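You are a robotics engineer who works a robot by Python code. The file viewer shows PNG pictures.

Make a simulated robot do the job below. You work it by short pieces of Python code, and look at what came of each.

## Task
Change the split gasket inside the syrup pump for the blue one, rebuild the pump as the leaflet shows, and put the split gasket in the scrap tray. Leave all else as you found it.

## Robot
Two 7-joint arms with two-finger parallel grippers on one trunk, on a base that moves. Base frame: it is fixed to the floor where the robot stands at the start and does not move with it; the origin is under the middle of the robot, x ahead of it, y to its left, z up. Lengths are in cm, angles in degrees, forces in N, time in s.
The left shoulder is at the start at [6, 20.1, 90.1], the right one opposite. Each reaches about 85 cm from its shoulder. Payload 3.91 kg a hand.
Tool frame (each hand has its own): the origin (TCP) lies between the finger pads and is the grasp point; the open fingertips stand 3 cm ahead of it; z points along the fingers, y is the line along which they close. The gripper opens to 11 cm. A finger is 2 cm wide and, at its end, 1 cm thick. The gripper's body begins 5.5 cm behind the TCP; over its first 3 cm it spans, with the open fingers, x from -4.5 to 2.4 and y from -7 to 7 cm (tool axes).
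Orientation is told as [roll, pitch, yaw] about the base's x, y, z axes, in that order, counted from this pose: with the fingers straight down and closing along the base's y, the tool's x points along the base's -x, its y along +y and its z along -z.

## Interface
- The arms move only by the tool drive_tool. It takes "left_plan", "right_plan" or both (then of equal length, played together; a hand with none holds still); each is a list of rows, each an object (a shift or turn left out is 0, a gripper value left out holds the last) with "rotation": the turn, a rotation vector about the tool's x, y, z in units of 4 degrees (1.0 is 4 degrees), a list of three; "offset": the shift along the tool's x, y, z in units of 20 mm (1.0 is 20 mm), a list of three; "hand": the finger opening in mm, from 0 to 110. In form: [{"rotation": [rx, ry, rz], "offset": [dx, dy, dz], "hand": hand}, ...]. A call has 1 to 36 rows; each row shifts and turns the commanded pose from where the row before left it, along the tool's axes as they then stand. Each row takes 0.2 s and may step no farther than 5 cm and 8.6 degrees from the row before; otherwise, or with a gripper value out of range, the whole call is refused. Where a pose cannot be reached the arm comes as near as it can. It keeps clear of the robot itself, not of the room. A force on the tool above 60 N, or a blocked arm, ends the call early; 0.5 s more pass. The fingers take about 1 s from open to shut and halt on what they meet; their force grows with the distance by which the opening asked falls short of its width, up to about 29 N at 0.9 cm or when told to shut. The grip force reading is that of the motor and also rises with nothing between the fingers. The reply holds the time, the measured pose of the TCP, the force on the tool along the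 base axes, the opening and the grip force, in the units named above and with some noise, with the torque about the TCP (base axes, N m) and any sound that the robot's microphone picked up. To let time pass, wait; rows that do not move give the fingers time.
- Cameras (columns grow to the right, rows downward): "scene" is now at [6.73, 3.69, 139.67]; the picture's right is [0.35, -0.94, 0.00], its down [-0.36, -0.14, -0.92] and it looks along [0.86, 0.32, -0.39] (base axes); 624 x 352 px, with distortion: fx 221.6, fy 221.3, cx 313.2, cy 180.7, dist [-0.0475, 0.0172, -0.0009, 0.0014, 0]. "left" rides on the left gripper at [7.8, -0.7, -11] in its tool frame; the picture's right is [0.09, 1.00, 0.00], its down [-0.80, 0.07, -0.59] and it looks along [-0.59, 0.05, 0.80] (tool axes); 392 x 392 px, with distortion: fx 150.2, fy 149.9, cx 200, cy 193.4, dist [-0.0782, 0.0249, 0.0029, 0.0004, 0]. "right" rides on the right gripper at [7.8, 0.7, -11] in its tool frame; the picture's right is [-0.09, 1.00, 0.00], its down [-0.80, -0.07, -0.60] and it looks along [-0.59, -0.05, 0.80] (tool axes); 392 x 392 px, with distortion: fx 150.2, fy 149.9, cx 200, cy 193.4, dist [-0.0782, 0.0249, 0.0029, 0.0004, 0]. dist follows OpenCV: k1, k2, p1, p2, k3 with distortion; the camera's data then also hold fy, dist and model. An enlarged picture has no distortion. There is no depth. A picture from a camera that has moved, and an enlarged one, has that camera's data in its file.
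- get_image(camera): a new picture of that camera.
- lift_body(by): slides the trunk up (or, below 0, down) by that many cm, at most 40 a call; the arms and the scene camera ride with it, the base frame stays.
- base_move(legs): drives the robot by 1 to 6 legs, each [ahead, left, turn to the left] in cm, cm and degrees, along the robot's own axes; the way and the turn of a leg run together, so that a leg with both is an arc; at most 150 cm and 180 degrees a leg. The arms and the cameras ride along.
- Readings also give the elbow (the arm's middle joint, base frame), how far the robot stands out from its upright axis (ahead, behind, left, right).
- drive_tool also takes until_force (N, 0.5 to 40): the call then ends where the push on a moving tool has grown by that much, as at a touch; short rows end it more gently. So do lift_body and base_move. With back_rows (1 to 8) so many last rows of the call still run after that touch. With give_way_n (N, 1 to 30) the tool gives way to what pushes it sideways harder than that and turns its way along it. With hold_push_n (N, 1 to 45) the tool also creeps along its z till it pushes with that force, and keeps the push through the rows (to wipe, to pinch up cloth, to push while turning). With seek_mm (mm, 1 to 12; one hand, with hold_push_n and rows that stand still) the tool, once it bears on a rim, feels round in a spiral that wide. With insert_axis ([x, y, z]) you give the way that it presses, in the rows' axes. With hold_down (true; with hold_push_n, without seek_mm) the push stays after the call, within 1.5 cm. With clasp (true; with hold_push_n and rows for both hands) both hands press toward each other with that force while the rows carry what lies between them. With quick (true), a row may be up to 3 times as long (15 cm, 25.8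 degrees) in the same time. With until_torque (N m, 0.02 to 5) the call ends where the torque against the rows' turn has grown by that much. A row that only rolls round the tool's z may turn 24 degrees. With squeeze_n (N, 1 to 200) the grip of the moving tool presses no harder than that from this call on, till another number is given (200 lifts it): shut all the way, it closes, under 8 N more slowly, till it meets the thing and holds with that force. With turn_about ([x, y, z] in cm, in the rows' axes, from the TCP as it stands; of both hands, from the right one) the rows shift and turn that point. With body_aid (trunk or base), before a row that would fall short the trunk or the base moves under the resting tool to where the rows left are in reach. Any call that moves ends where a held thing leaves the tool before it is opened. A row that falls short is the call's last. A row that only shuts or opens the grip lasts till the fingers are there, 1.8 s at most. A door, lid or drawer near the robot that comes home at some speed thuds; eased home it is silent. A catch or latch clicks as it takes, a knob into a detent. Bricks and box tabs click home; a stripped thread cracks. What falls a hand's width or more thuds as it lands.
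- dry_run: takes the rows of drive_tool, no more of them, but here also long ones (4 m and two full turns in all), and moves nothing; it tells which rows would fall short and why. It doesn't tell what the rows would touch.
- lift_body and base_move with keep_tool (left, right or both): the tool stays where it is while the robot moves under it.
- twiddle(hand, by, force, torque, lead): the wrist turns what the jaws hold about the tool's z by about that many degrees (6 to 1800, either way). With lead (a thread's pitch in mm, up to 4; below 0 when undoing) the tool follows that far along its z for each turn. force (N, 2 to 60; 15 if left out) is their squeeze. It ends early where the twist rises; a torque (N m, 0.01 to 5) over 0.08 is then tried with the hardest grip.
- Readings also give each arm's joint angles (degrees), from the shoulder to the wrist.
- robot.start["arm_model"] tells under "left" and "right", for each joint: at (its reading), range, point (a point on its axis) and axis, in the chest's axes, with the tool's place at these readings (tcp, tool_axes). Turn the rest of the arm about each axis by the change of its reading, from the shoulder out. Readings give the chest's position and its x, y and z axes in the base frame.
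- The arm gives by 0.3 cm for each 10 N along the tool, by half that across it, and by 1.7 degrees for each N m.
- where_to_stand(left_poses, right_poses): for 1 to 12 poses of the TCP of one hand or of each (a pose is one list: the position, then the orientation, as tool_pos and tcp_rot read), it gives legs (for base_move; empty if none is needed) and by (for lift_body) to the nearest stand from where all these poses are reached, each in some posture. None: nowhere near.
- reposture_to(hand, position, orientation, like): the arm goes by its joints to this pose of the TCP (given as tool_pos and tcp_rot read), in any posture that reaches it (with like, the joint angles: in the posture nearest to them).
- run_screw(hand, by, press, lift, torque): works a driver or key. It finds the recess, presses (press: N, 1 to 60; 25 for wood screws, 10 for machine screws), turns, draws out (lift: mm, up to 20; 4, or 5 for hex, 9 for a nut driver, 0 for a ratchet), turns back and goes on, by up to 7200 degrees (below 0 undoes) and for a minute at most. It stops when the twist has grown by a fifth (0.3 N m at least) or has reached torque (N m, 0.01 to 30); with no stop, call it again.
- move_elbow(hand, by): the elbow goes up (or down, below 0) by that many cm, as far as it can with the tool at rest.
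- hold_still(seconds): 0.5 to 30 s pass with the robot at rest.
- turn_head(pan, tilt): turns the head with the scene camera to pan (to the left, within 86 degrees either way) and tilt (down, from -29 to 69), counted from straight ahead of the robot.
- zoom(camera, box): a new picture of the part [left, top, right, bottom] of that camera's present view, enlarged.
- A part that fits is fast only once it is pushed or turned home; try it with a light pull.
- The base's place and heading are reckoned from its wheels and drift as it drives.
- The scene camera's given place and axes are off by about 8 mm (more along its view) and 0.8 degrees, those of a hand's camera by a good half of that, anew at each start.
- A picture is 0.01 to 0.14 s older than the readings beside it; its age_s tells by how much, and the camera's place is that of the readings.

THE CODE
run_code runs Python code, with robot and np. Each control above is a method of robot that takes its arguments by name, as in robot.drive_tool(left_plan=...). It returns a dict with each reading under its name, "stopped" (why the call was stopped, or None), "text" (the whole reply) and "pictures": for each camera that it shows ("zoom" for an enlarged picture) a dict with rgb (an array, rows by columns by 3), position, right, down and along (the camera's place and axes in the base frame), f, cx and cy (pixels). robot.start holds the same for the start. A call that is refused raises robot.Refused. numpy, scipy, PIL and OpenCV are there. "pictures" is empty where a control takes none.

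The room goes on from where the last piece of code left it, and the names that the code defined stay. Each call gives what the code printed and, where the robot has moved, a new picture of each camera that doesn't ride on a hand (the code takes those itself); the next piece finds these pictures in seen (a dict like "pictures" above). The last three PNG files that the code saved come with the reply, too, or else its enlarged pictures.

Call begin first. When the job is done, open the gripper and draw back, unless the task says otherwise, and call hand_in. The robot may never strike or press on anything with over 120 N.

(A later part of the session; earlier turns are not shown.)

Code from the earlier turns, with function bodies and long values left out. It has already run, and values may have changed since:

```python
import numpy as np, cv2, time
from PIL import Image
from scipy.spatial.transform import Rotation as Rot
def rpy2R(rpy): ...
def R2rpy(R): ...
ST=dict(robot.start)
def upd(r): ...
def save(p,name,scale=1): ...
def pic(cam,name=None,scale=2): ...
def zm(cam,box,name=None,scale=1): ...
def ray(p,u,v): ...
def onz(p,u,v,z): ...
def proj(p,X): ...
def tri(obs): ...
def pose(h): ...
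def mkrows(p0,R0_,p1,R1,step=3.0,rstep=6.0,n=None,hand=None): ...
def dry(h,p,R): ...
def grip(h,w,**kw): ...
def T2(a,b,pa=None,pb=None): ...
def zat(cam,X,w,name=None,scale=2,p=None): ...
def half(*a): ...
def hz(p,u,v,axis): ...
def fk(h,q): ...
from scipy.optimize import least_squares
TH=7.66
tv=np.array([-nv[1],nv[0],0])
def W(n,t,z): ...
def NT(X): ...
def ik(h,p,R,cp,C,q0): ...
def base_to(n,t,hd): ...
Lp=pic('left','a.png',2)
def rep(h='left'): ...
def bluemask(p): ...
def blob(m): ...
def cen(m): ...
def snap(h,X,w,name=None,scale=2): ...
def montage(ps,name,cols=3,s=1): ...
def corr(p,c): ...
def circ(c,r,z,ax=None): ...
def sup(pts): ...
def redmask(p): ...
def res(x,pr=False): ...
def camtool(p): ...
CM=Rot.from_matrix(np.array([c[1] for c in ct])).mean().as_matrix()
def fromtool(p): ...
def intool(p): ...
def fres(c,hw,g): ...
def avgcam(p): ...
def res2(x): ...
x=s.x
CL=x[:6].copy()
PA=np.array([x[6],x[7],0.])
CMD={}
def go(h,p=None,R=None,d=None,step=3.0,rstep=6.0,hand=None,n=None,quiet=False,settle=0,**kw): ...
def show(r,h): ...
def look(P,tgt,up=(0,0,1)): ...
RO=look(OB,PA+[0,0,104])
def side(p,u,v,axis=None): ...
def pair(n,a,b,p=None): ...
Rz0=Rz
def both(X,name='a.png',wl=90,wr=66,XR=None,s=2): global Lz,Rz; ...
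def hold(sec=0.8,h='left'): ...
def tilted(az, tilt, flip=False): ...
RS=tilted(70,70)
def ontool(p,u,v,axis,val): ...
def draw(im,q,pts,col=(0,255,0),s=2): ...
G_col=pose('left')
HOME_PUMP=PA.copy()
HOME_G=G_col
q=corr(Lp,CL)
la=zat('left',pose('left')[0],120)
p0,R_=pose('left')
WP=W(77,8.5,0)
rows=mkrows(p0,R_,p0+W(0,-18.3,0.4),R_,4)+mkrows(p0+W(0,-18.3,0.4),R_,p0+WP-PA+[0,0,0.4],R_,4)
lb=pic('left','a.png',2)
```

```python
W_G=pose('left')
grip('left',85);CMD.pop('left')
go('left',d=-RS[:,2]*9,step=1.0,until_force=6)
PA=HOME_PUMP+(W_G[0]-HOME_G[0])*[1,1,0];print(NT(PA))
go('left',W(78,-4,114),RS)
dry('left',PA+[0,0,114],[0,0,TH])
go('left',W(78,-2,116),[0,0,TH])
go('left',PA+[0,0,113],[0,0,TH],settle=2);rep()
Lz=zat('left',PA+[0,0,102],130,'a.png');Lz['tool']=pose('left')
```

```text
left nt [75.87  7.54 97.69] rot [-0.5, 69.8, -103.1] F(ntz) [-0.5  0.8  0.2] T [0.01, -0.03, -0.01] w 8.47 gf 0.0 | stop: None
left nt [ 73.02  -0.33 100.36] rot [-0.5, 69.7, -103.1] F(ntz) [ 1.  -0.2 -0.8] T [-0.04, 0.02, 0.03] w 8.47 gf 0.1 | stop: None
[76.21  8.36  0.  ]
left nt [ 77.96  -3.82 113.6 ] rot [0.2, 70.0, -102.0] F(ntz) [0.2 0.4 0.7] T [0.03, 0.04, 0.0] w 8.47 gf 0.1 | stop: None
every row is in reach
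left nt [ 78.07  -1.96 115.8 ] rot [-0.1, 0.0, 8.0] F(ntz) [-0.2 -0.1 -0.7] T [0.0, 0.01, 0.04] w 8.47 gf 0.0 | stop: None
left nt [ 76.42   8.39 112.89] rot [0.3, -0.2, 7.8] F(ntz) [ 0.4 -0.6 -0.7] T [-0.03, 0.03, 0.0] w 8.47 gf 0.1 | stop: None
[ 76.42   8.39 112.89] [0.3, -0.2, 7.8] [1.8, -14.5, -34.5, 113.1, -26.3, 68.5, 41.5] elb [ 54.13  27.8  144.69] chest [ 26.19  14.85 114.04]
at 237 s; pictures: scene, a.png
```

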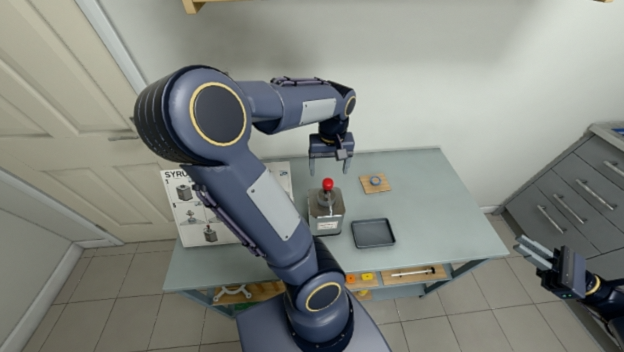

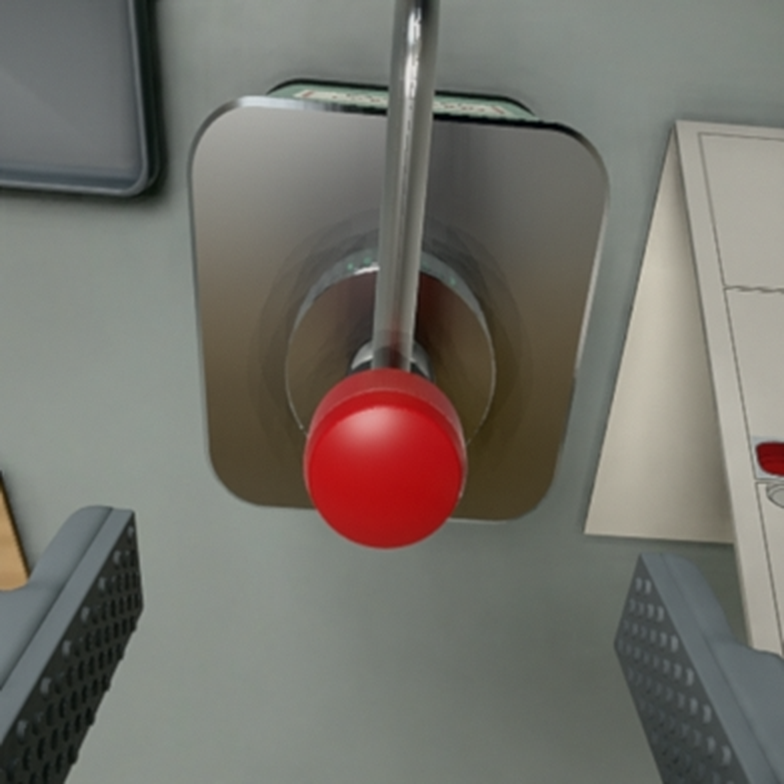

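```python
def lcam(p): return corr(avgcam(p),CL)
def fitknob(p,z=None):
    s_=sup(blob(redmask(p)))+0.5;q=lcam(p)
    def f(v):
        zz=v[2] if z is None else z
        return sup(proj(q,np.vstack([circ(v,x[8],zz),circ(v,x[8],zz+x[10]*0.6),circ(v,x[11],zz+x[10])])))-s_
    v=least_squares(f,np.r_[PA[:2],104.]).x;return v,np.abs(f(v)).max()
v,e=fitknob(Lz,103.99);print(NT(v),e,NT(fitknob(Lz)[0]))
PA=np.r_[v[:2],0]
q=lcam(Lz);a=NT(onz(q,260/2,97/2,95.05));b=NT(onz(q,545/2,122/2,95.05));print('front edge',a,b,np.degrees(np.arctan2(-(b-a)[0],(b-a)[1])))
a=NT(onz(q,412/2,60/2,102.6));b=NT(onz(q,392/2,340/2,102.6));print('spout',a,b,np.degrees(np.arctan2((b-a)[1],(b-a)[0])))
RR=tilted(55,85)
RP=PA+[0,0,101.4]-RR[:,2]*10
dry('right',RP,RR)
go('right',RP-RR[:,2]*8,RR,hand=40);go('right',RP,RR,settle=2);rep('right')
Rz=zat('right',PA+[0,0,101],130,'a.png')
```

```text
[ 76.24   8.35 104.  ] 1.9164603690215216 [ 76.17   8.34 104.16]
front edge [70.26  4.35 95.05] [70.08 12.17 95.05] 1.318595842828617
spout [ 68.98   8.24 102.6 ] [ 74.25   8.34 102.6 ] 1.0870759828697953
every row is in reach
right nt [ 65.92  -6.39 103.01] rot [-0.7, 85.4, -118.3] F(ntz) [-0.7 -0.8  0.2] T [0.02, -0.02, -0.02] w 3.98 gf 0.0 | stop: None
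right nt [ 70.64   0.19 102.43] rot [0.0, 85.0, -117.3] F(ntz) [-0.5  0.6 -0.1] T [0.0, 0.0, -0.01] w 3.98 gf 0.0 | stop: None
[ 70.64   0.19 102.43] [0.0, 85.0, -117.3] [-35.6, 84.2, 15.9, 67.6, 69.7, 58.6, 46.3] elb [ 34.56 -17.49 123.95] chest [ 26.12  14.82 113.94]
at 241 s; pictures: scene, a.png
```

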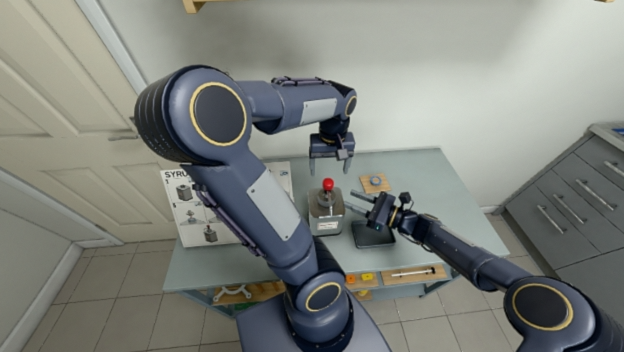

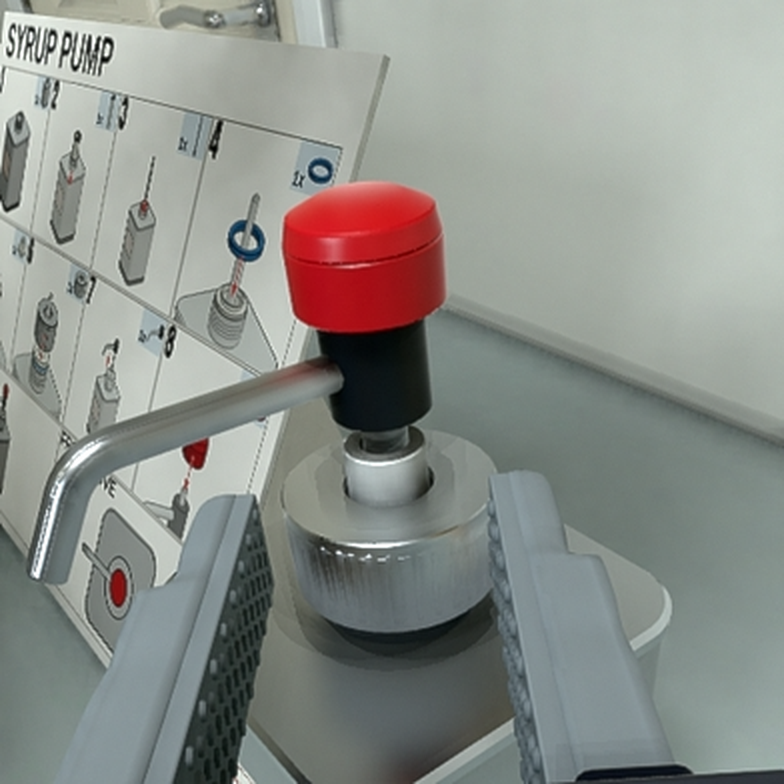

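```python
FR=[]
for w in (110,60,20):
    grip('right',w);t,R=pose('right');p=snap('right',t+R@[0,0,2.5],170 if w>100 else 100 if w>50 else 66);p['w']=ST['right_width'];FR.append(p)
grip('right',40);Rz=snap('right',PA+[0,0,101],110);Rz['w']=ST['right_width'];FR.append(Rz)
montage(FR,'a.png',2,2)
```

```text
right nt [ 70.71   0.14 102.54] rot [-3.3, 85.0, -120.6] F(ntz) [ 0.7 -0.5 -0.1] T [0.01, 0.03, -0.01] w 10.99 gf 0.1 | stop: None
right nt [ 70.67   0.17 102.51] rot [-0.7, 85.1, -118.1] F(ntz) [ 0.  -0.5 -0.1] T [-0.01, 0.02, 0.04] w 5.96 gf 0.0 | stop: None
right nt [ 70.63   0.29 102.41] rot [-1.9, 85.2, -119.3] F(ntz) [-0.  -0.2 -0.5] T [-0.02, 0.02, 0.0] w 1.94 gf 0.0 | stop: None
right nt [ 70.57   0.34 102.43] rot [-2.8, 85.3, -120.0] F(ntz) [-0.1 -0.3  0.2] T [0.03, -0.02, -0.01] w 3.98 gf 0.1 | stop: None
at 247 s; pictures: scene, a.png
```

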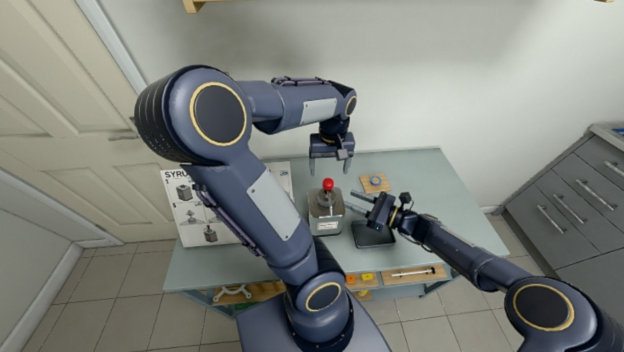

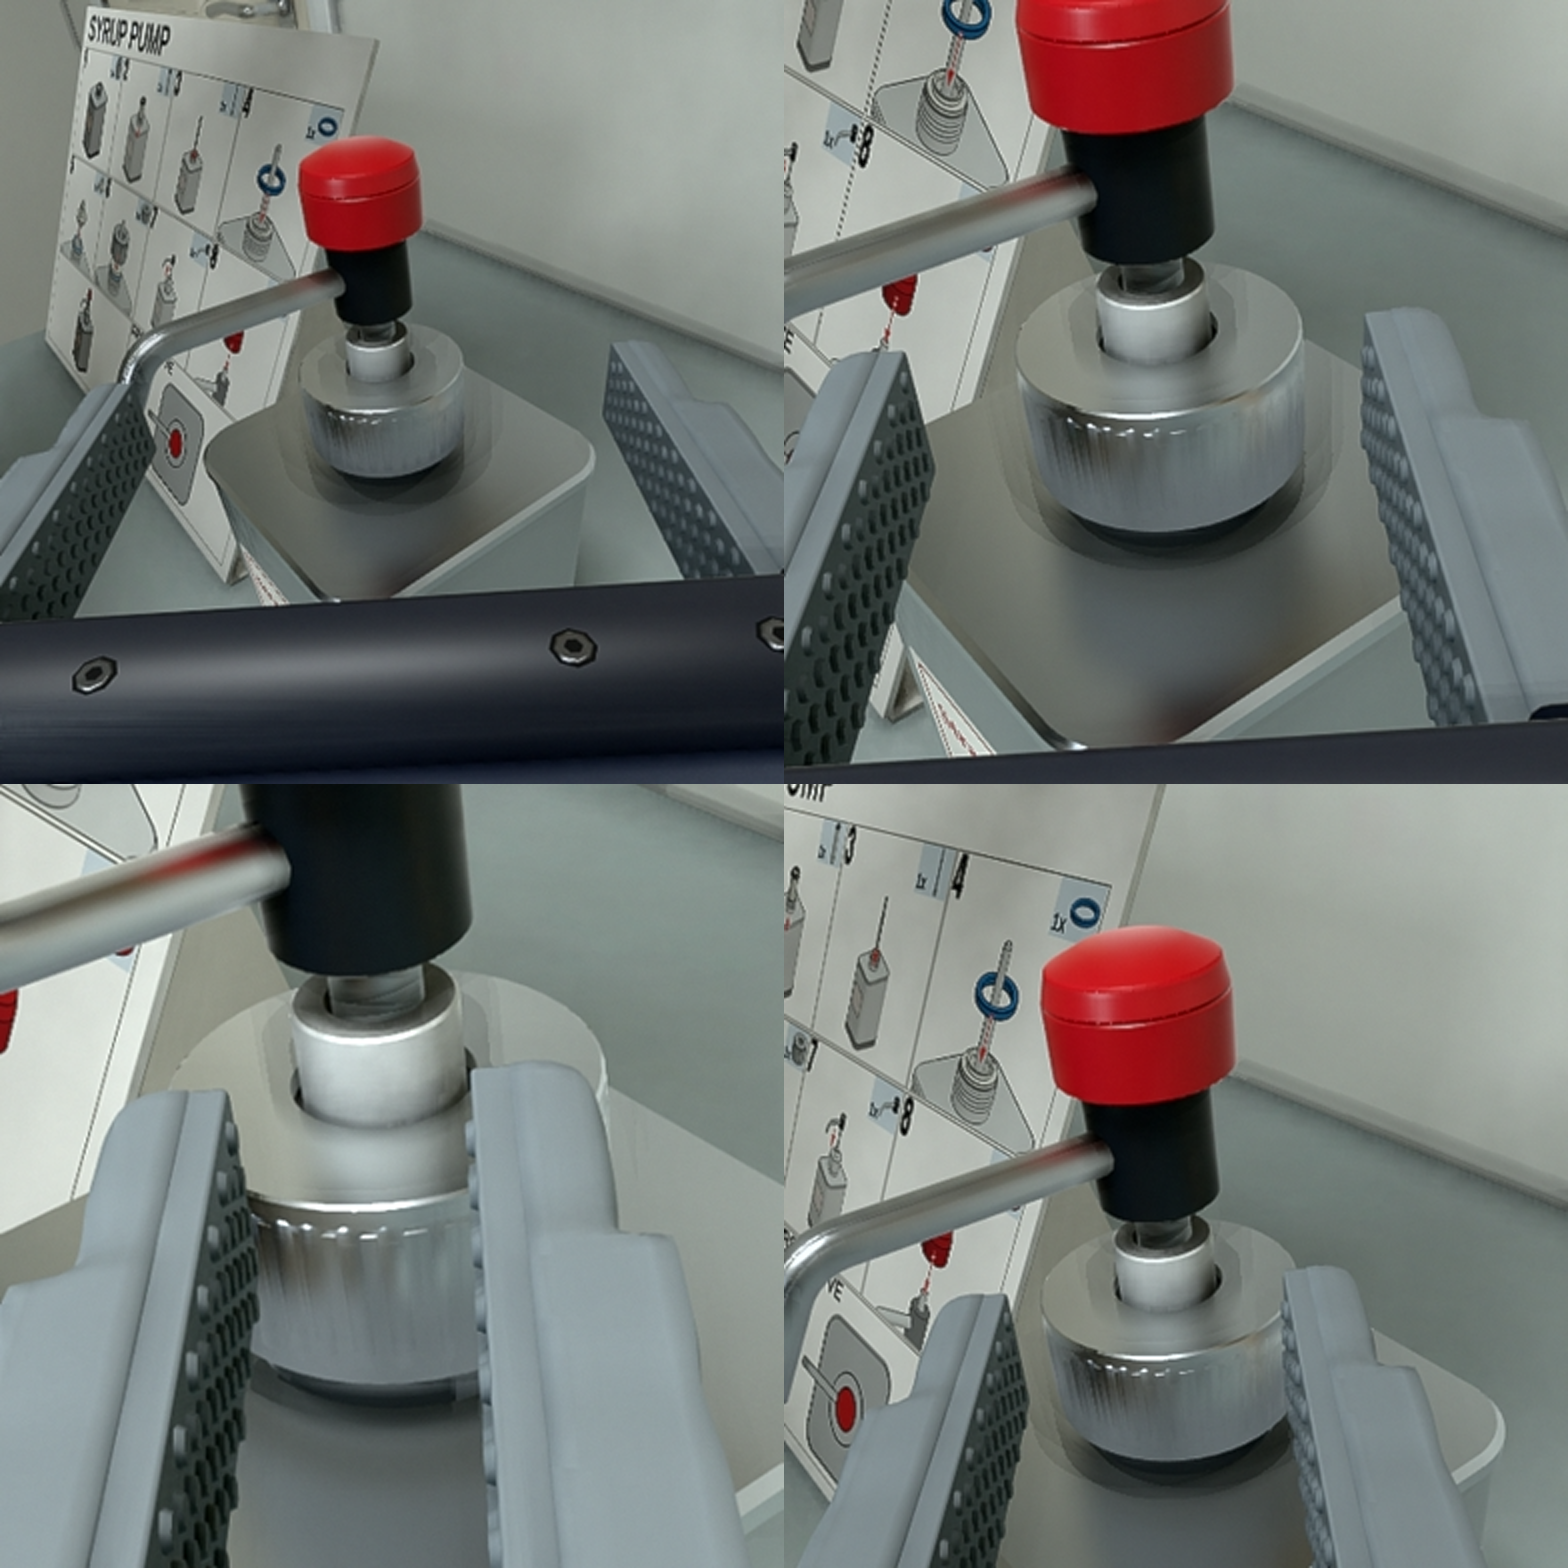

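```python
CPr=np.array([7.8,0.7,-11.]);CMr=Rot.from_matrix(np.array([camtool(p)[1] for p in FR])).mean().as_matrix();print(np.round(CMr.T,3),[np.round(camtool(p)[0],2) for p in FR])
CMr=np.diag([1,-1,1])@CM@np.diag([-1,1,1]);print(np.round(CMr.T,3))
def intoolr(p):
    q=dict(p);q['position']=CPr.copy();q['right'],q['down'],q['along']=CMr.T;return q
FOr=[(0,1,-1,133,382),(0,-1,-1,155,448),(0,1,1,611,343),(0,-1,1,603,413),(1,1,-1,905-784,352),(1,-1,-1,936-784,466),(1,1,1,1365-784,314),(2,1,-1,228,1090-784),(2,1,1,470,1069-784),(3,1,-1,1007-784,1294-784),(3,-1,-1,1028-784,1400-784),(3,1,1,1283-784,1271-784)]
def fresr(c): return np.concatenate([proj(corr(intoolr(FR[i]),c),[sx*x[17],sy*(FR[i]['w']/2+x[18]),3.0])[0]-(np.array([u,v])-0.5)/2 for i,sx,sy,u,v in FOr])
def ravg(p):
    q=dict(p);t,R=p['tool'];q['position']=(t+R@CPr+p['position'])/2
    M=Rot.from_matrix(np.array([R@CMr,np.stack([p['right'],p['down'],p['along']],1)])).mean().as_matrix();q['right'],q['down'],q['along']=M.T;return q
CR=least_squares(lambda c:np.r_[fresr(c)/0.7,c[:3]/0.4,c[3:]/0.45],np.zeros(6)).x;print(np.round(CR,2),np.round(fresr(CR),1))
def rcam(p): return corr(ravg(p),CR)
def overlay(p,q,cs,s=2):
    im=cv2.resize(p['rgb'],(392*s,392*s),interpolation=cv2.INTER_CUBIC).copy()
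    for c,r_,z in cs: draw(im,q,circ(c,r_,z)[::2],s=s)
    return im
STK=lambda: [(PA,r_,z) for r_,z in [(2.92,98.85),(2.92,96.0),(1.1,100.05),(1.28,101.2),(1.78,103.8)]]
Image.fromarray(overlay(Rz,rcam(Rz),STK())).save('a.png')
```

```text
[[-0.088  0.996  0.001]
 [-0.801 -0.07  -0.595]
 [-0.592 -0.053  0.804]] [array([  7.75,   0.63, -10.87]), array([  7.85,   0.82, -10.96]), array([  7.83,   0.74, -10.99]), array([  7.84,   0.76, -10.98])]
[[-0.088  0.996  0.   ]
 [-0.801 -0.071 -0.595]
 [-0.592 -0.052  0.804]]
[ 0.4  -0.19  0.1   0.16 -0.07  0.18] [ 0.1  0.4  0.9 -0.1 -0.2  0.1 -0.4  0.1 -0.  -0.3 -0.8  0.5 -0.3 -0.4
 -0.1  0.   0.5  0.4 -0.5 -0.   0.  -0.9  0.8 -0.1]
at 247 s; pictures: a.png
```

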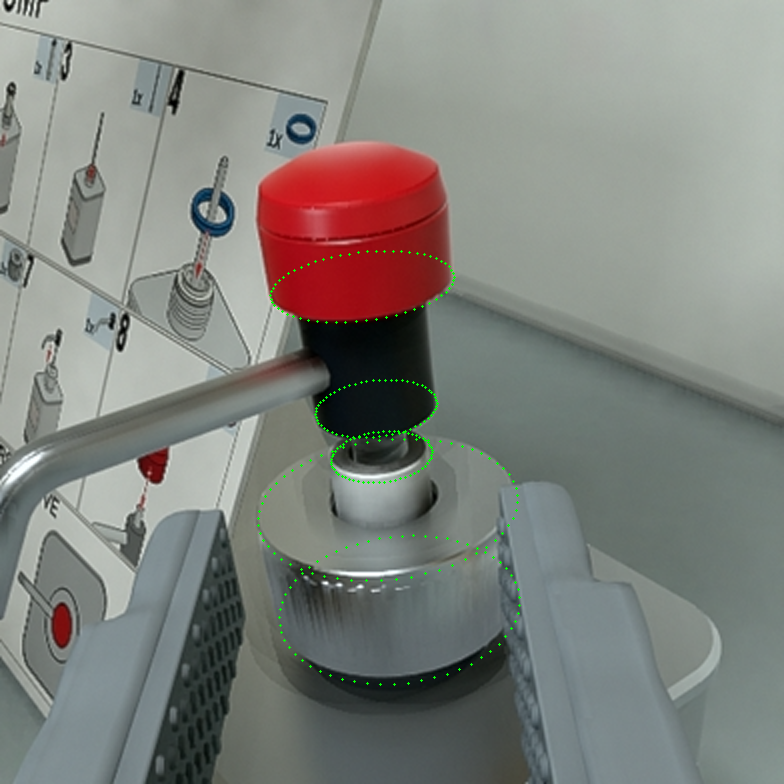

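```python
def both(X,name='a.png',wl=100,wr=110,s=2):
    global Lz,Rz
    Lz=zat('left',X,wl);Lz['tool']=pose('left');Rz=zat('right',X,wr);Rz['tool']=pose('right');montage([Lz,Rz],name,2,s)
go('left',PA+[0,0,107.0],[0,0,TH],hand=55,step=1.0,settle=2)
grip('left',0,squeeze_n=20);hold()
go('left',d=[0,0,1.8],step=0.2,until_force=6);hold()
RG=PA+[0,0,101.45]-RR[:,2]*1.5
go('right',RG,RR,step=0.8,until_force=5,hand=35);hold(0.6,'right')
both(PA+[0,0,103])
```

```text
left nt [ 76.43   8.53 106.82] rot [0.3, 0.1, 7.7] F(ntz) [ 0.2 -0.  -0.5] T [0.02, 0.0, 0.01] w 5.48 gf 0.0 | stop: None
left nt [ 76.41   8.5  106.83] rot [0.3, 0.0, 7.7] F(ntz) [-0.5  0.7 -0.4] T [0.21, 0.06, 0.02] w 3.45 gf 17.6 | stop: None
left nt [ 76.41   8.5  106.83] rot [0.3, 0.0, 7.7] F(ntz) [-0.7  1.7 -0.2] T [0.23, 0.06, -0.01] w 3.45 gf 17.4 | stop: None
left nt [ 76.23   8.49 108.83] rot [0.2, -0.2, 7.7] F(ntz) [ 0.6  0.6 -2. ] T [0.23, -0.03, 0.02] w 3.45 gf 17.3 | stop: None
left nt [ 76.23   8.5  108.83] rot [0.2, -0.2, 7.7] F(ntz) [ 0.7  0.9 -0.5] T [0.2, -0.05, 0.01] w 3.45 gf 16.9 | stop: None
right nt [ 75.23   7.18 101.57] rot [0.4, 85.5, -117.0] F(ntz) [ 0.5 -0.2  0.5] T [0.01, -0.03, 0.02] w 3.45 gf 0.0 | stop: None
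right nt [ 75.21   7.15 101.57] rot [0.4, 85.5, -117.0] F(ntz) [-0.1  0.1  0.1] T [-0.01, 0.0, 0.0] w 3.45 gf 0.1 | stop: None
at 259 s; pictures: scene, a.png
```

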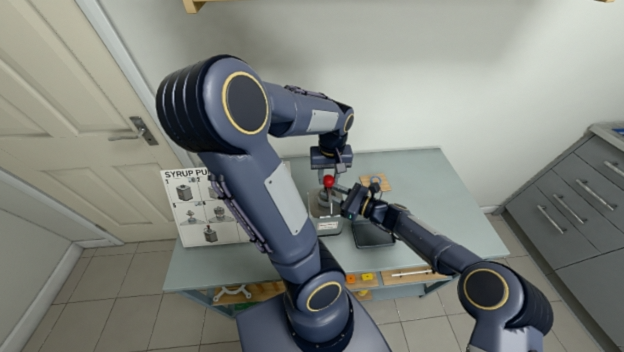

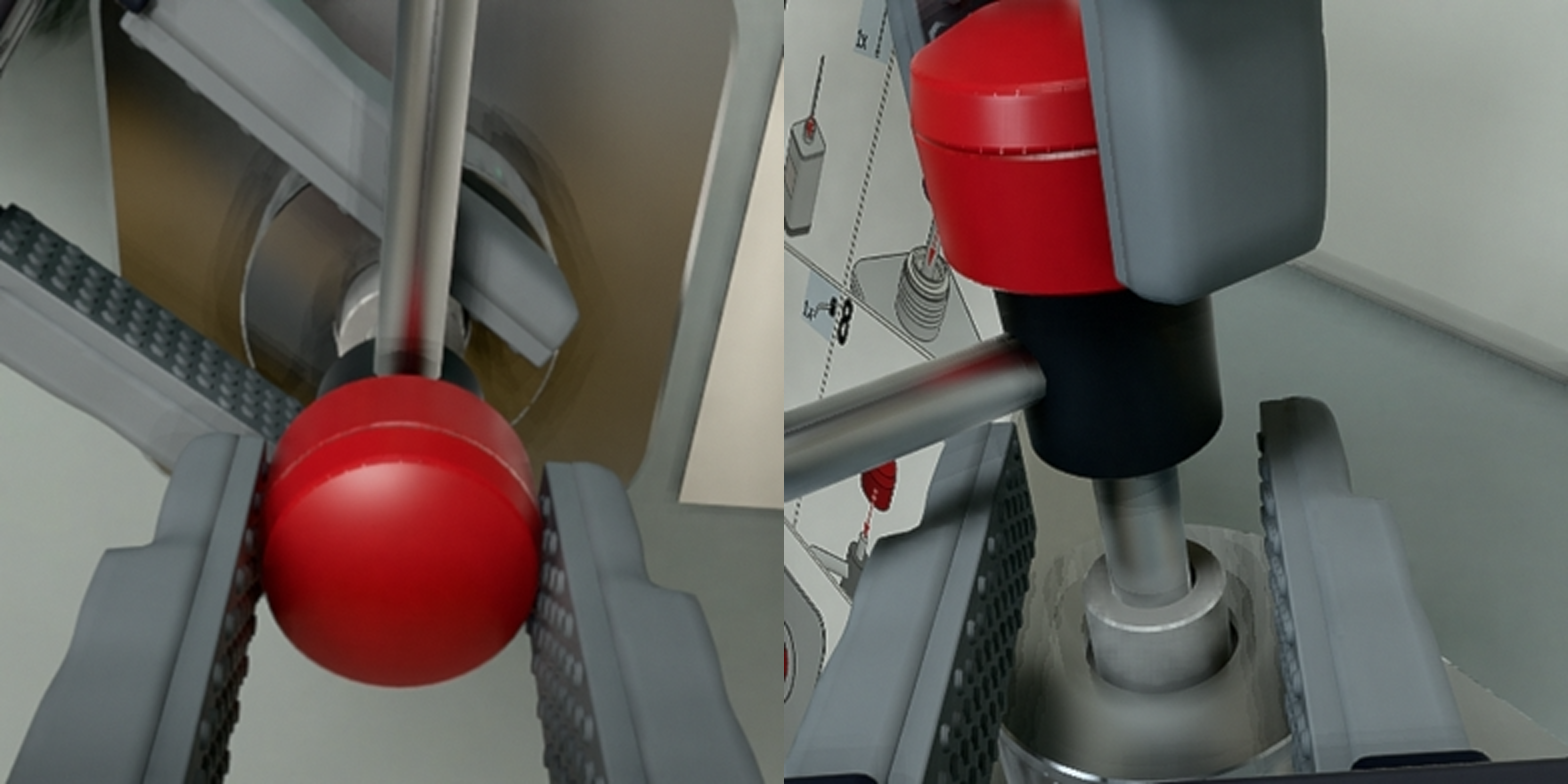

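```python
def Rw(ax,deg): return Rot.from_rotvec(np.array(ax,float)*np.radians(deg)).as_matrix()
go('left',R=Rw([1,0,0],0.25)@CMD['left'][1],n=1);hold()
```

```text
left nt [ 76.26   8.44 108.85] rot [0.3, -0.1, 7.9] F(ntz) [ 0.4  1.2 -1.5] T [0.12, -0.03, -0.03] w 3.45 gf 17.7 | stop: None
left nt [ 76.25   8.44 108.86] rot [0.3, -0.2, 7.9] F(ntz) [ 1.4  0.6 -1.6] T [0.14, -0.07, 0.02] w 3.45 gf 17.1 | stop: None
at 260 s; pictures: scene
```

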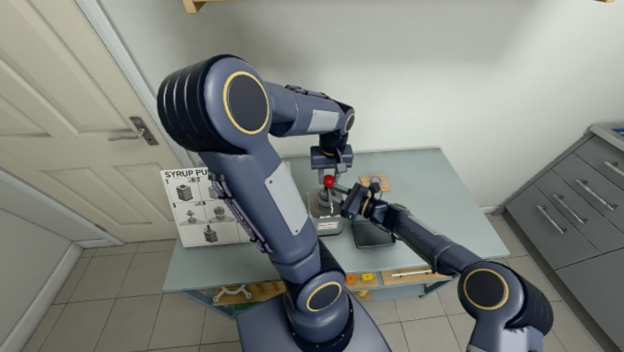

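```python
grip('right',0,squeeze_n=200);r=hold(0.8,'right');show(r,'left')
ims=[]
for i in range(8):
    go('left',d=[0,0,0.15],n=1,quiet=True);r=hold(0.6);show(r,'right')
    ims.append(zat('right',PA+[0,0,104],110))
    if r['left_force'][2]<-14: break
montage(ims,'a.png',4,1)
```

```text
right nt [ 75.25   7.17 101.61] rot [0.9, 85.1, -116.3] F(ntz) [0.6 0.9 0.1] T [-0.01, -0.01, -0.01] w 1.07 gf 29.0 | stop: None
right nt [ 75.25   7.16 101.62] rot [1.3, 85.1, -116.0] F(ntz) [1.3 0.1 0.4] T [-0.02, -0.01, -0.02] w 1.07 gf 29.3 | stop: None
left nt [ 76.25   8.44 108.86] rot [0.4, -0.1, 7.9] F(ntz) [ 0.1  2.1 -0.6] T [0.15, -0.02, 0.03] w 3.45 gf 17.2 | stop: None
left nt [ 76.33   8.38 108.89] rot [0.4, -0.2, 7.9] F(ntz) [ 1.3  2.  -2.3] T [0.19, -0.02, 0.02] w 3.45 gf 17.3 | stop: None
right nt [ 75.36   7.05 101.62] rot [2.1, 85.2, -115.5] F(ntz) [ 0.9 -0.   1.9] T [-0.04, -0.1, -0.02] w 1.07 gf 29.2 | stop: None
left nt [ 76.17   8.37 108.99] rot [0.4, -0.2, 7.9] F(ntz) [ 1.6  2.4 -4.1] T [0.19, -0.05, 0.01] w 3.45 gf 16.7 | stop: None
right nt [ 75.14   7.15 101.62] rot [2.2, 85.2, -115.1] F(ntz) [ 0.2 -0.9  2.1] T [0.03, -0.16, 0.01] w 1.07 gf 28.6 | stop: None
left nt [ 76.18   8.43 108.93] rot [0.5, -0.3, 7.8] F(ntz) [ 2.2  1.  -5.8] T [0.21, -0.04, -0.01] w 3.45 gf 17.3 | stop: None
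right nt [ 75.32   7.05 101.64] rot [2.9, 85.3, -114.4] F(ntz) [ 0.2 -0.2  4.4] T [0.0, -0.1, 0.0] w 1.07 gf 29.2 | stop: None
left nt [ 76.19   8.3  109.37] rot [0.4, 0.0, 7.8] F(ntz) [ 1.   1.1 -0.3] T [0.07, 0.0, -0.01] w 3.45 gf 17.1 | stop: None
right nt [ 75.23   7.07 101.5 ] rot [0.5, 85.1, -116.9] F(ntz) [ 1.   0.2 -1.3] T [0.02, -0.03, -0.04] w 1.07 gf 29.1 | stop: None
left nt [ 76.14   8.45 109.5 ] rot [0.3, 0.0, 7.8] F(ntz) [0.7 0.1 0.9] T [0.0, -0.04, 0.0] w 3.45 gf 16.9 | stop: None
right nt [ 75.23   7.07 101.55] rot [1.9, 85.3, -115.4] F(ntz) [-0.9  1.  -0.3] T [-0.02, -0.09, 0.01] w 1.07 gf 29.3 | stop: None
left nt [ 76.21   8.39 109.53] rot [0.3, 0.0, 7.8] F(ntz) [ 0.4 -0.2 -0.6] T [0.0, -0.05, 0.01] w 3.45 gf 17.0 | stop: None
right nt [ 75.23   7.07 101.54] rot [1.0, 85.1, -116.3] F(ntz) [ 0.3  1.1 -1.6] T [0.01, -0.03, 0.04] w 1.07 gf 29.1 | stop: None
left nt [ 76.2    8.46 109.73] rot [0.3, 0.0, 7.8] F(ntz) [ 1.7 -1.1 -0.1] T [0.01, -0.01, -0.02] w 3.45 gf 16.7 | stop: None
right nt [ 75.24   7.08 101.54] rot [2.5, 85.1, -114.9] F(ntz) [ 0.3  1.4 -0.8] T [-0.06, -0.1, -0.02] w 1.07 gf 28.2 | stop: None
left nt [ 76.41   8.5  110.04] rot [0.3, 0.0, 7.8] F(ntz) [ 0.4  0.4 -1.5] T [0.05, 0.0, 0.0] w 3.45 gf 17.0 | stop: None
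right nt [ 75.23   7.07 101.54] rot [0.5, 85.1, -116.8] F(ntz) [-0.1 -0.7 -0.7] T [0.0, -0.01, -0.01] w 1.06 gf 28.6 | stop: None
at 271 s; pictures: scene, a.png
```

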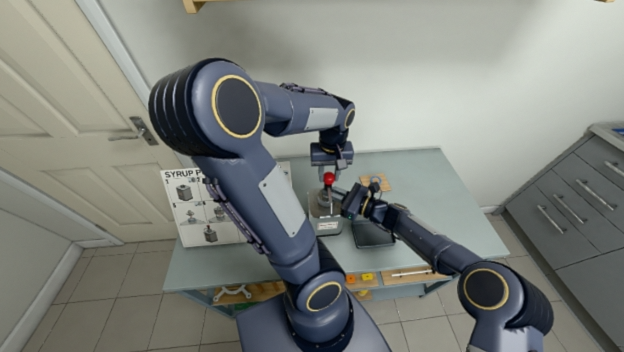

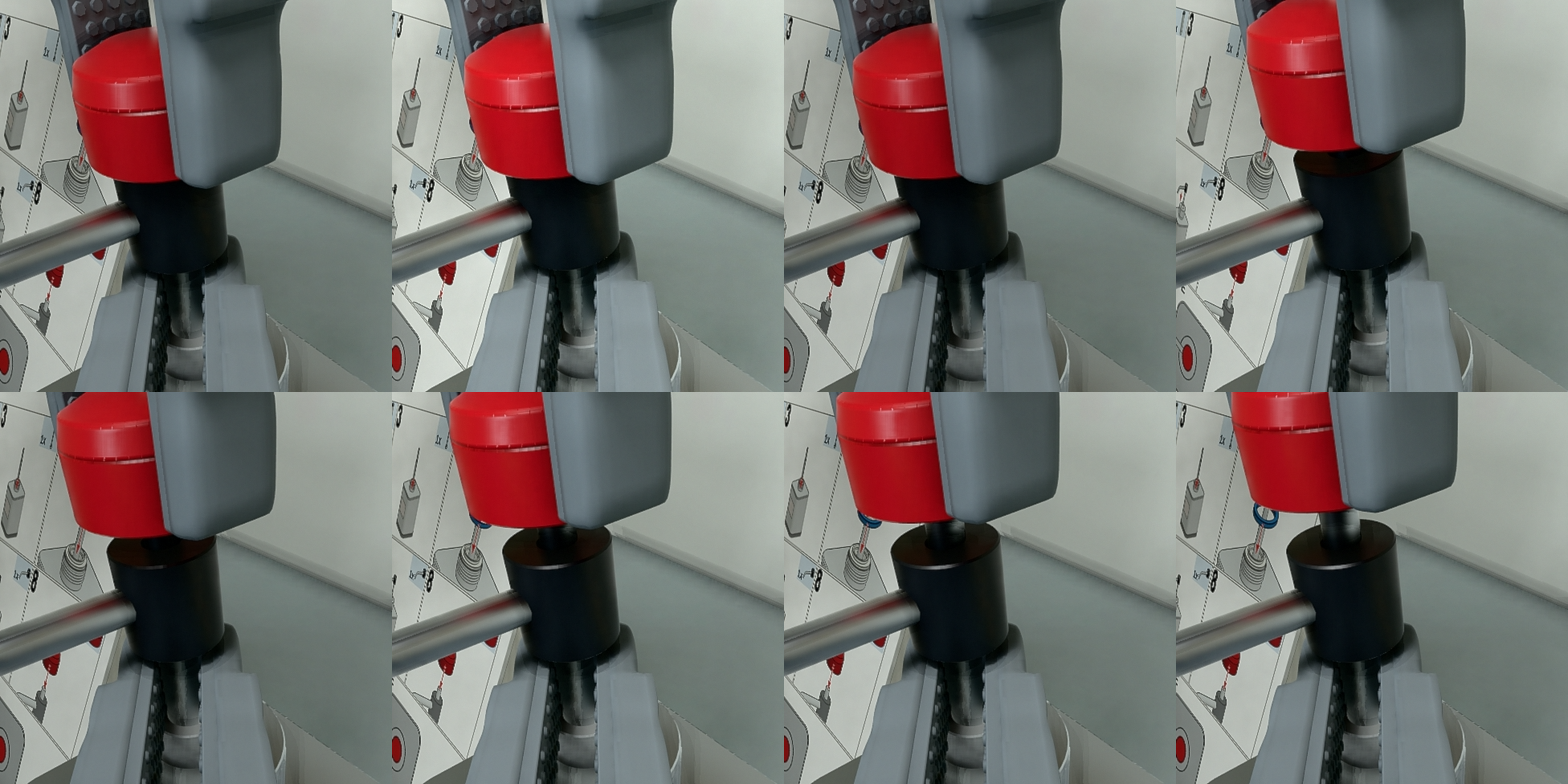

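```python
go('left',d=[0,0,4],step=0.4,until_force=5)
both(PA+[0,0,107],'a.png',120,130)
SP={'knob':W(103,23,0),'spout':W(103,5,0),'collar':W(103,-4,0),'guide':W(103,14,0),'old':W(95,-2,0)}
go('left',W(103,10,114),[0,0,TH])
go('left',SP['knob']+[0,0,100],[0,0,TH])
go('left',SP['knob']+[0,0,84.2],[0,0,TH],step=1.5,settle=2);rep()
go('left',d=[0,0,-1.6],step=0.12,until_force=2.5)
K_put=pose('left')
a=zat('left',SP['knob']+[0,0,81],110)
grip('left',55)
b=zat('left',SP['knob']+[0,0,81],110)
go('left',d=[0,0,8],step=1.5)
c=zat('left',SP['knob']+[0,0,81],110);montage([a,b,c],'b.png',3,1.3)
```

```text
left nt [ 76.27   8.4  113.7 ] rot [0.3, 0.0, 7.8] F(ntz) [-0.6 -0.6  0.3] T [0.0, -0.02, -0.02] w 3.45 gf 17.2 | stop: None
left nt [102.96  10.   114.27] rot [0.3, 0.0, 7.8] F(ntz) [-0.1 -0.7 -0.2] T [0.01, 0.01, -0.01] w 3.45 gf 16.5 | stop: None
left nt [103.03  23.05 100.07] rot [-0.2, 0.0, 7.7] F(ntz) [-0.8 -0.4 -0.5] T [-0.03, -0.02, -0.01] w 3.45 gf 16.7 | stop: None
left nt [102.93  23.04  84.05] rot [-0.2, 0.0, 7.7] F(ntz) [-0.8  0.4 -0.8] T [0.01, 0.0, -0.01] w 3.45 gf 17.0 | stop: None
[102.93  23.04  84.05] [-0.2, 0.0, 7.7] [61.3, 56.2, -35.4, 58.0, 31.3, 53.6, -22.5] elb [ 79.15  13.48 123.43] chest [ 26.28  14.81 113.96]
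left nt [103.    22.96  83.19] rot [-0.1, 0.1, 7.7] F(ntz) [-0.5  0.7  1.1] T [0.05, 0.01, 0.02] w 3.45 gf 17.0 | stop: stopped in row 10 (left hand): the force on the tool changed by as much as was asked; the commanded pose now lies on the row's line, as far along as the tool got
left nt [102.94  22.87  83.09] rot [-0.1, 0.1, 7.7] F(ntz) [ 0.8 -0.7  0.4] T [0.03, -0.01, -0.04] w 5.54 gf 0.0 | stop: None
left nt [103.01  22.93  91.26] rot [-0.1, 0.1, 7.7] F(ntz) [-1.5 -1.3  1. ] T [-0.01, -0.01, 0.02] w 5.54 gf 0.1 | stop: None
at 286 s; pictures: scene, a.png, b.png
```

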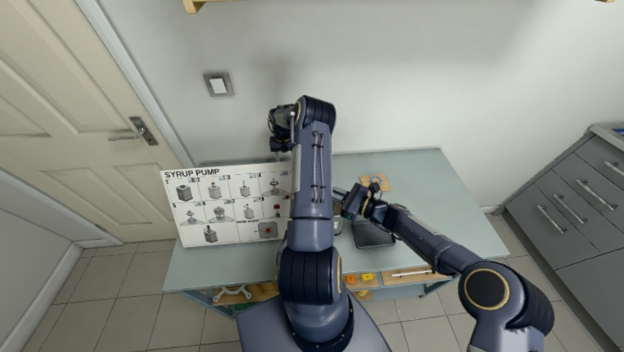

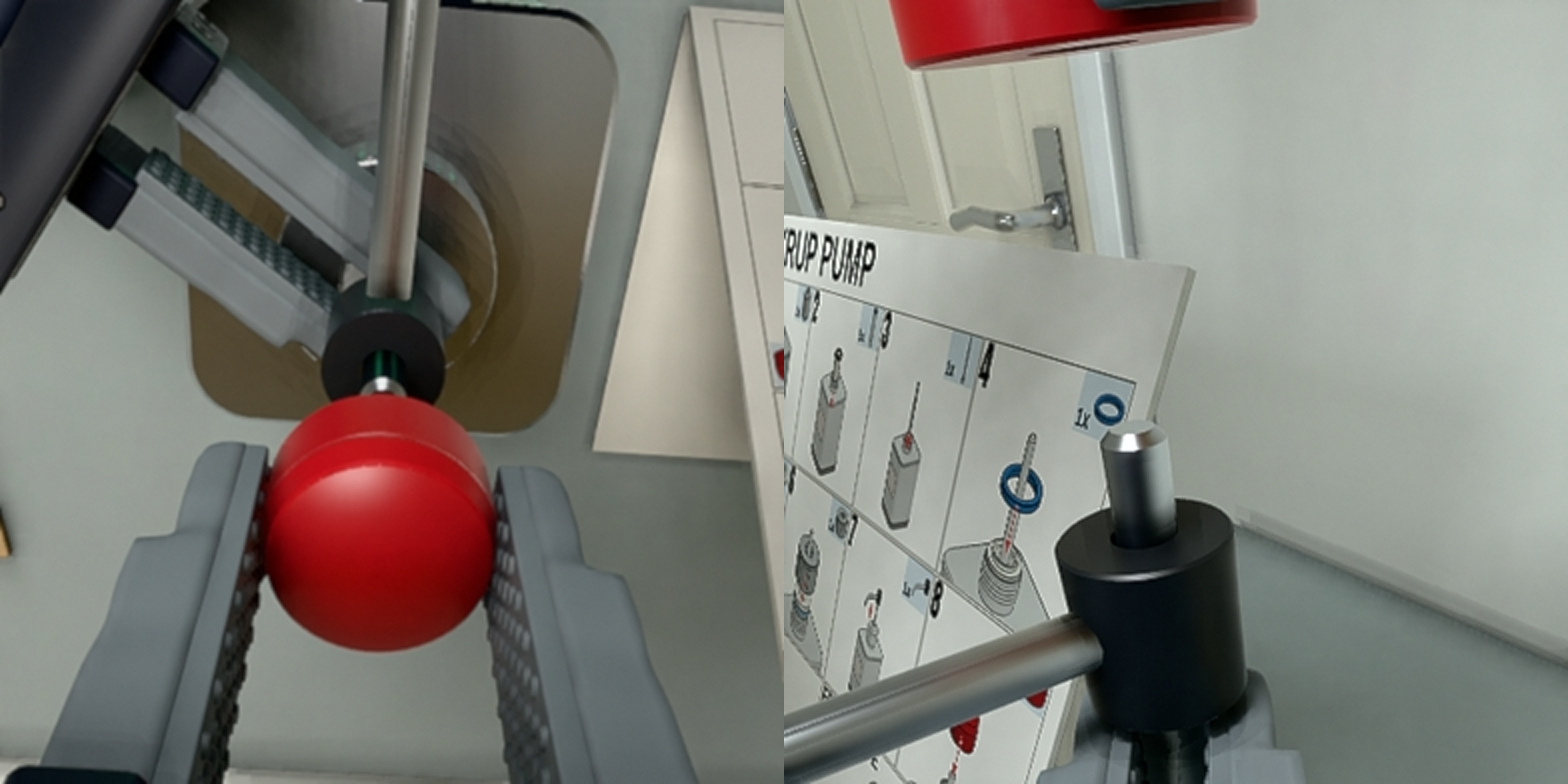

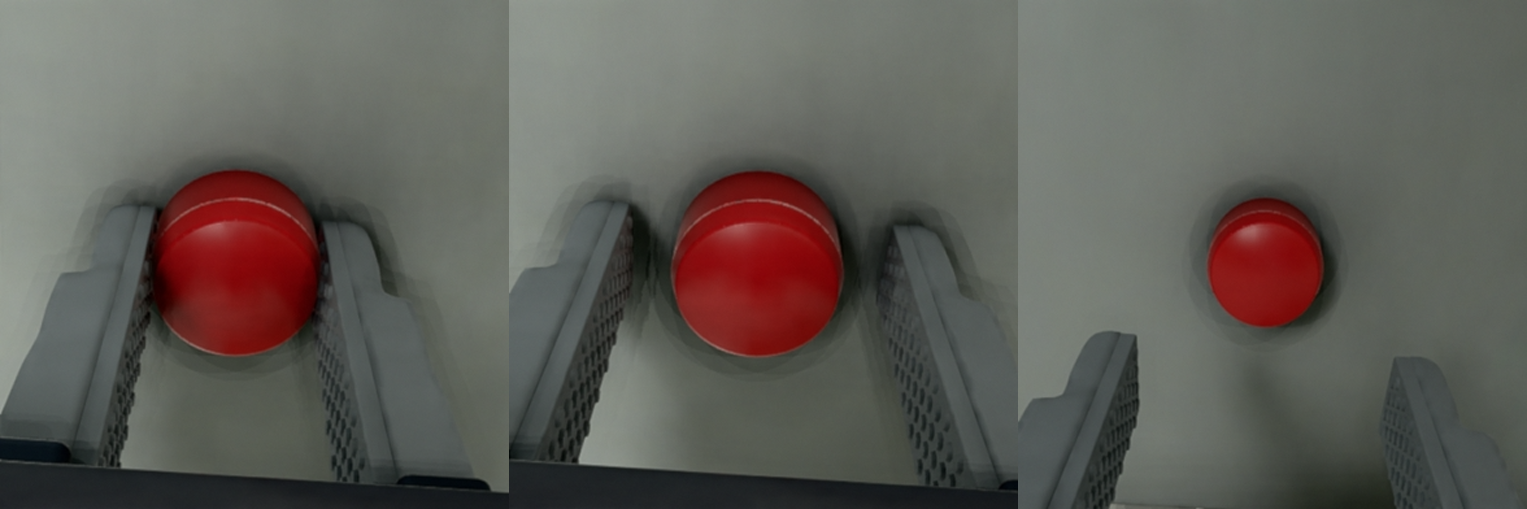

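```python
go('left',W(100,10,114),[0,0,TH],hand=45)
go('left',PA+[0,0,112],[0,0,TH],settle=2)
both(PA+[0,0,104],'b.png',100,230)
q=rcam(Rz)
ims=[overlay(Lz,lcam(Lz),[(PA,1.28,105.7),(PA,0.5,107.2)]),overlay(Rz,q,[(PA,1.28,105.7),(PA,1.28,103.1),(PA,0.5,107.2)])]
Image.fromarray(np.hstack(ims)).save('b.png')
# spout tip from the first side view
q0=corr(Rz0,CR);o,w=ray(q0,170/2,542/2);s_=((HOME_PUMP@tv-0.3)-o@tv)/(w@tv);print('tip low',NT(o+s_*w)-NT(HOME_PUMP))
o,w=ray(q0,400/2,475/2);s_=((HOME_PUMP@tv)-o@tv)/(w@tv);print('hub bot',NT(o+s_*w)-NT(HOME_PUMP))
```

```text
left nt [ 99.91  10.06 114.04] rot [-0.1, 0.1, 7.7] F(ntz) [-0.5  0.1 -1. ] T [-0.03, 0.01, -0.01] w 4.52 gf 0.0 | stop: None
left nt [ 76.14   8.43 112.2 ] rot [-0.1, 0.0, 7.7] F(ntz) [-0.3  0.1  0.2] T [0.02, 0.01, -0.01] w 4.52 gf 0.0 | stop: None
tip low [ -8.32  -0.3  100.33]
hub bot [  0.46   0.   101.19]
at 291 s; pictures: scene, b.png
```

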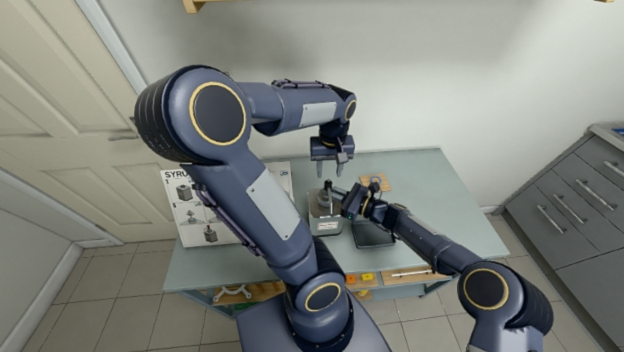

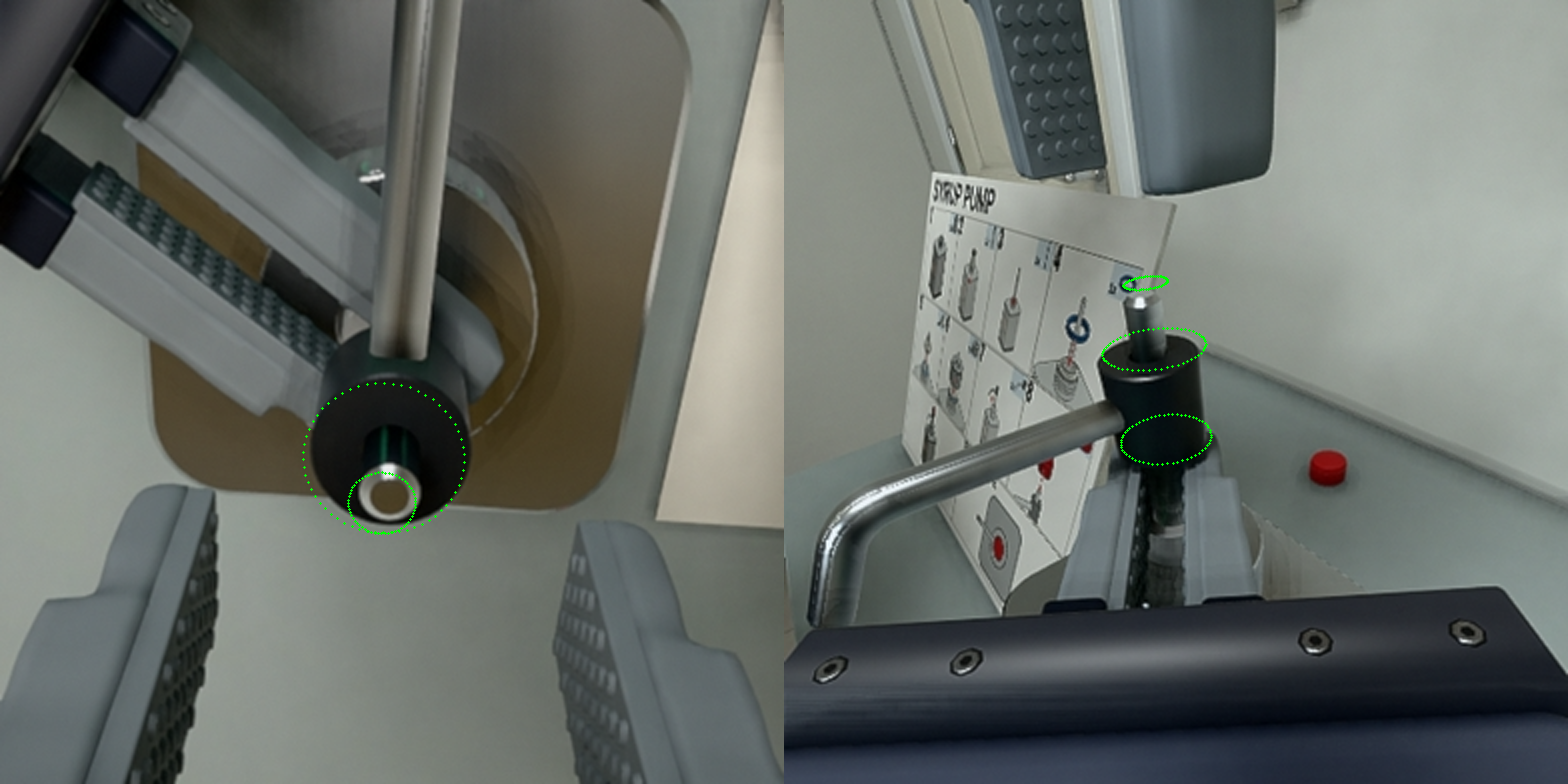

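```python
go('left',PA+W(0,0.05,106.35),[0,0,TH+1.1],step=0.8,until_force=4);hold()
grip('left',0,squeeze_n=20);r=hold();show(r,'right')
G_sp=pose('left')
both(PA+[0,0,104],'a.png');SP_ref=Lz
for i in range(6):
    go('left',d=[0,0,0.15],n=1,quiet=True);r=hold(0.6)
    if r['left_force'][2]<-14: break
both(PA+[0,0,104],'b.png')
```

```text
left nt [ 76.16   8.47 106.23] rot [0.1, 0.0, 8.6] F(ntz) [-0.6 -0.2  0.2] T [0.0, 0.0, 0.0] w 4.52 gf 0.1 | stop: None
left nt [ 76.18   8.46 106.26] rot [0.1, -0.1, 8.6] F(ntz) [0.2 0.1 0.2] T [0.02, 0.01, -0.02] w 4.52 gf 0.2 | stop: None
left nt [ 76.26   8.47 106.22] rot [0.1, 0.1, 8.7] F(ntz) [-0.5 -0.1  0.4] T [-0.04, 0.01, 0.01] w 2.44 gf 18.3 | stop: None
left nt [ 76.27   8.48 106.22] rot [0.1, 0.1, 8.7] F(ntz) [-1.4 -1.   0.2] T [-0.03, 0.02, -0.02] w 2.44 gf 18.5 | stop: None
right nt [ 75.25   7.08 101.54] rot [0.3, 85.0, -117.2] F(ntz) [-0.   0.7 -1.1] T [0.0, 0.0, -0.04] w 1.07 gf 29.2 | stop: None
left nt [ 76.25   8.27 106.29] rot [0.2, 0.0, 8.7] F(ntz) [2.  1.4 0.5] T [0.01, 0.02, -0.05] w 2.44 gf 18.5 | stop: None
left nt [ 76.23   8.41 106.53] rot [0.2, 0.0, 8.7] F(ntz) [ 2.   1.  -0.6] T [0.03, -0.02, 0.0] w 2.44 gf 18.5 | stop: None
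left nt [ 76.19   8.46 106.66] rot [0.2, 0.0, 8.7] F(ntz) [ 2.2  1.1 -0.9] T [0.02, -0.02, 0.02] w 2.44 gf 19.0 | stop: None
left nt [ 76.28   8.45 106.72] rot [0.2, 0.0, 8.7] F(ntz) [ 1.5  2.2 -0.5] T [0.03, 0.02, -0.03] w 2.44 gf 18.7 | stop: None
left nt [ 76.18   8.41 107.01] rot [0.2, 0.0, 8.7] F(ntz) [ 2.5  0.7 -0.1] T [0.01, -0.04, 0.05] w 2.44 gf 18.2 | stop: None
left nt [ 76.15   8.36 107.05] rot [0.2, 0.0, 8.7] F(ntz) [ 2.1  2.3 -0.7] T [0.01, -0.02, -0.01] w 2.44 gf 18.2 | stop: None
at 303 s; pictures: scene, a.png, b.png
```

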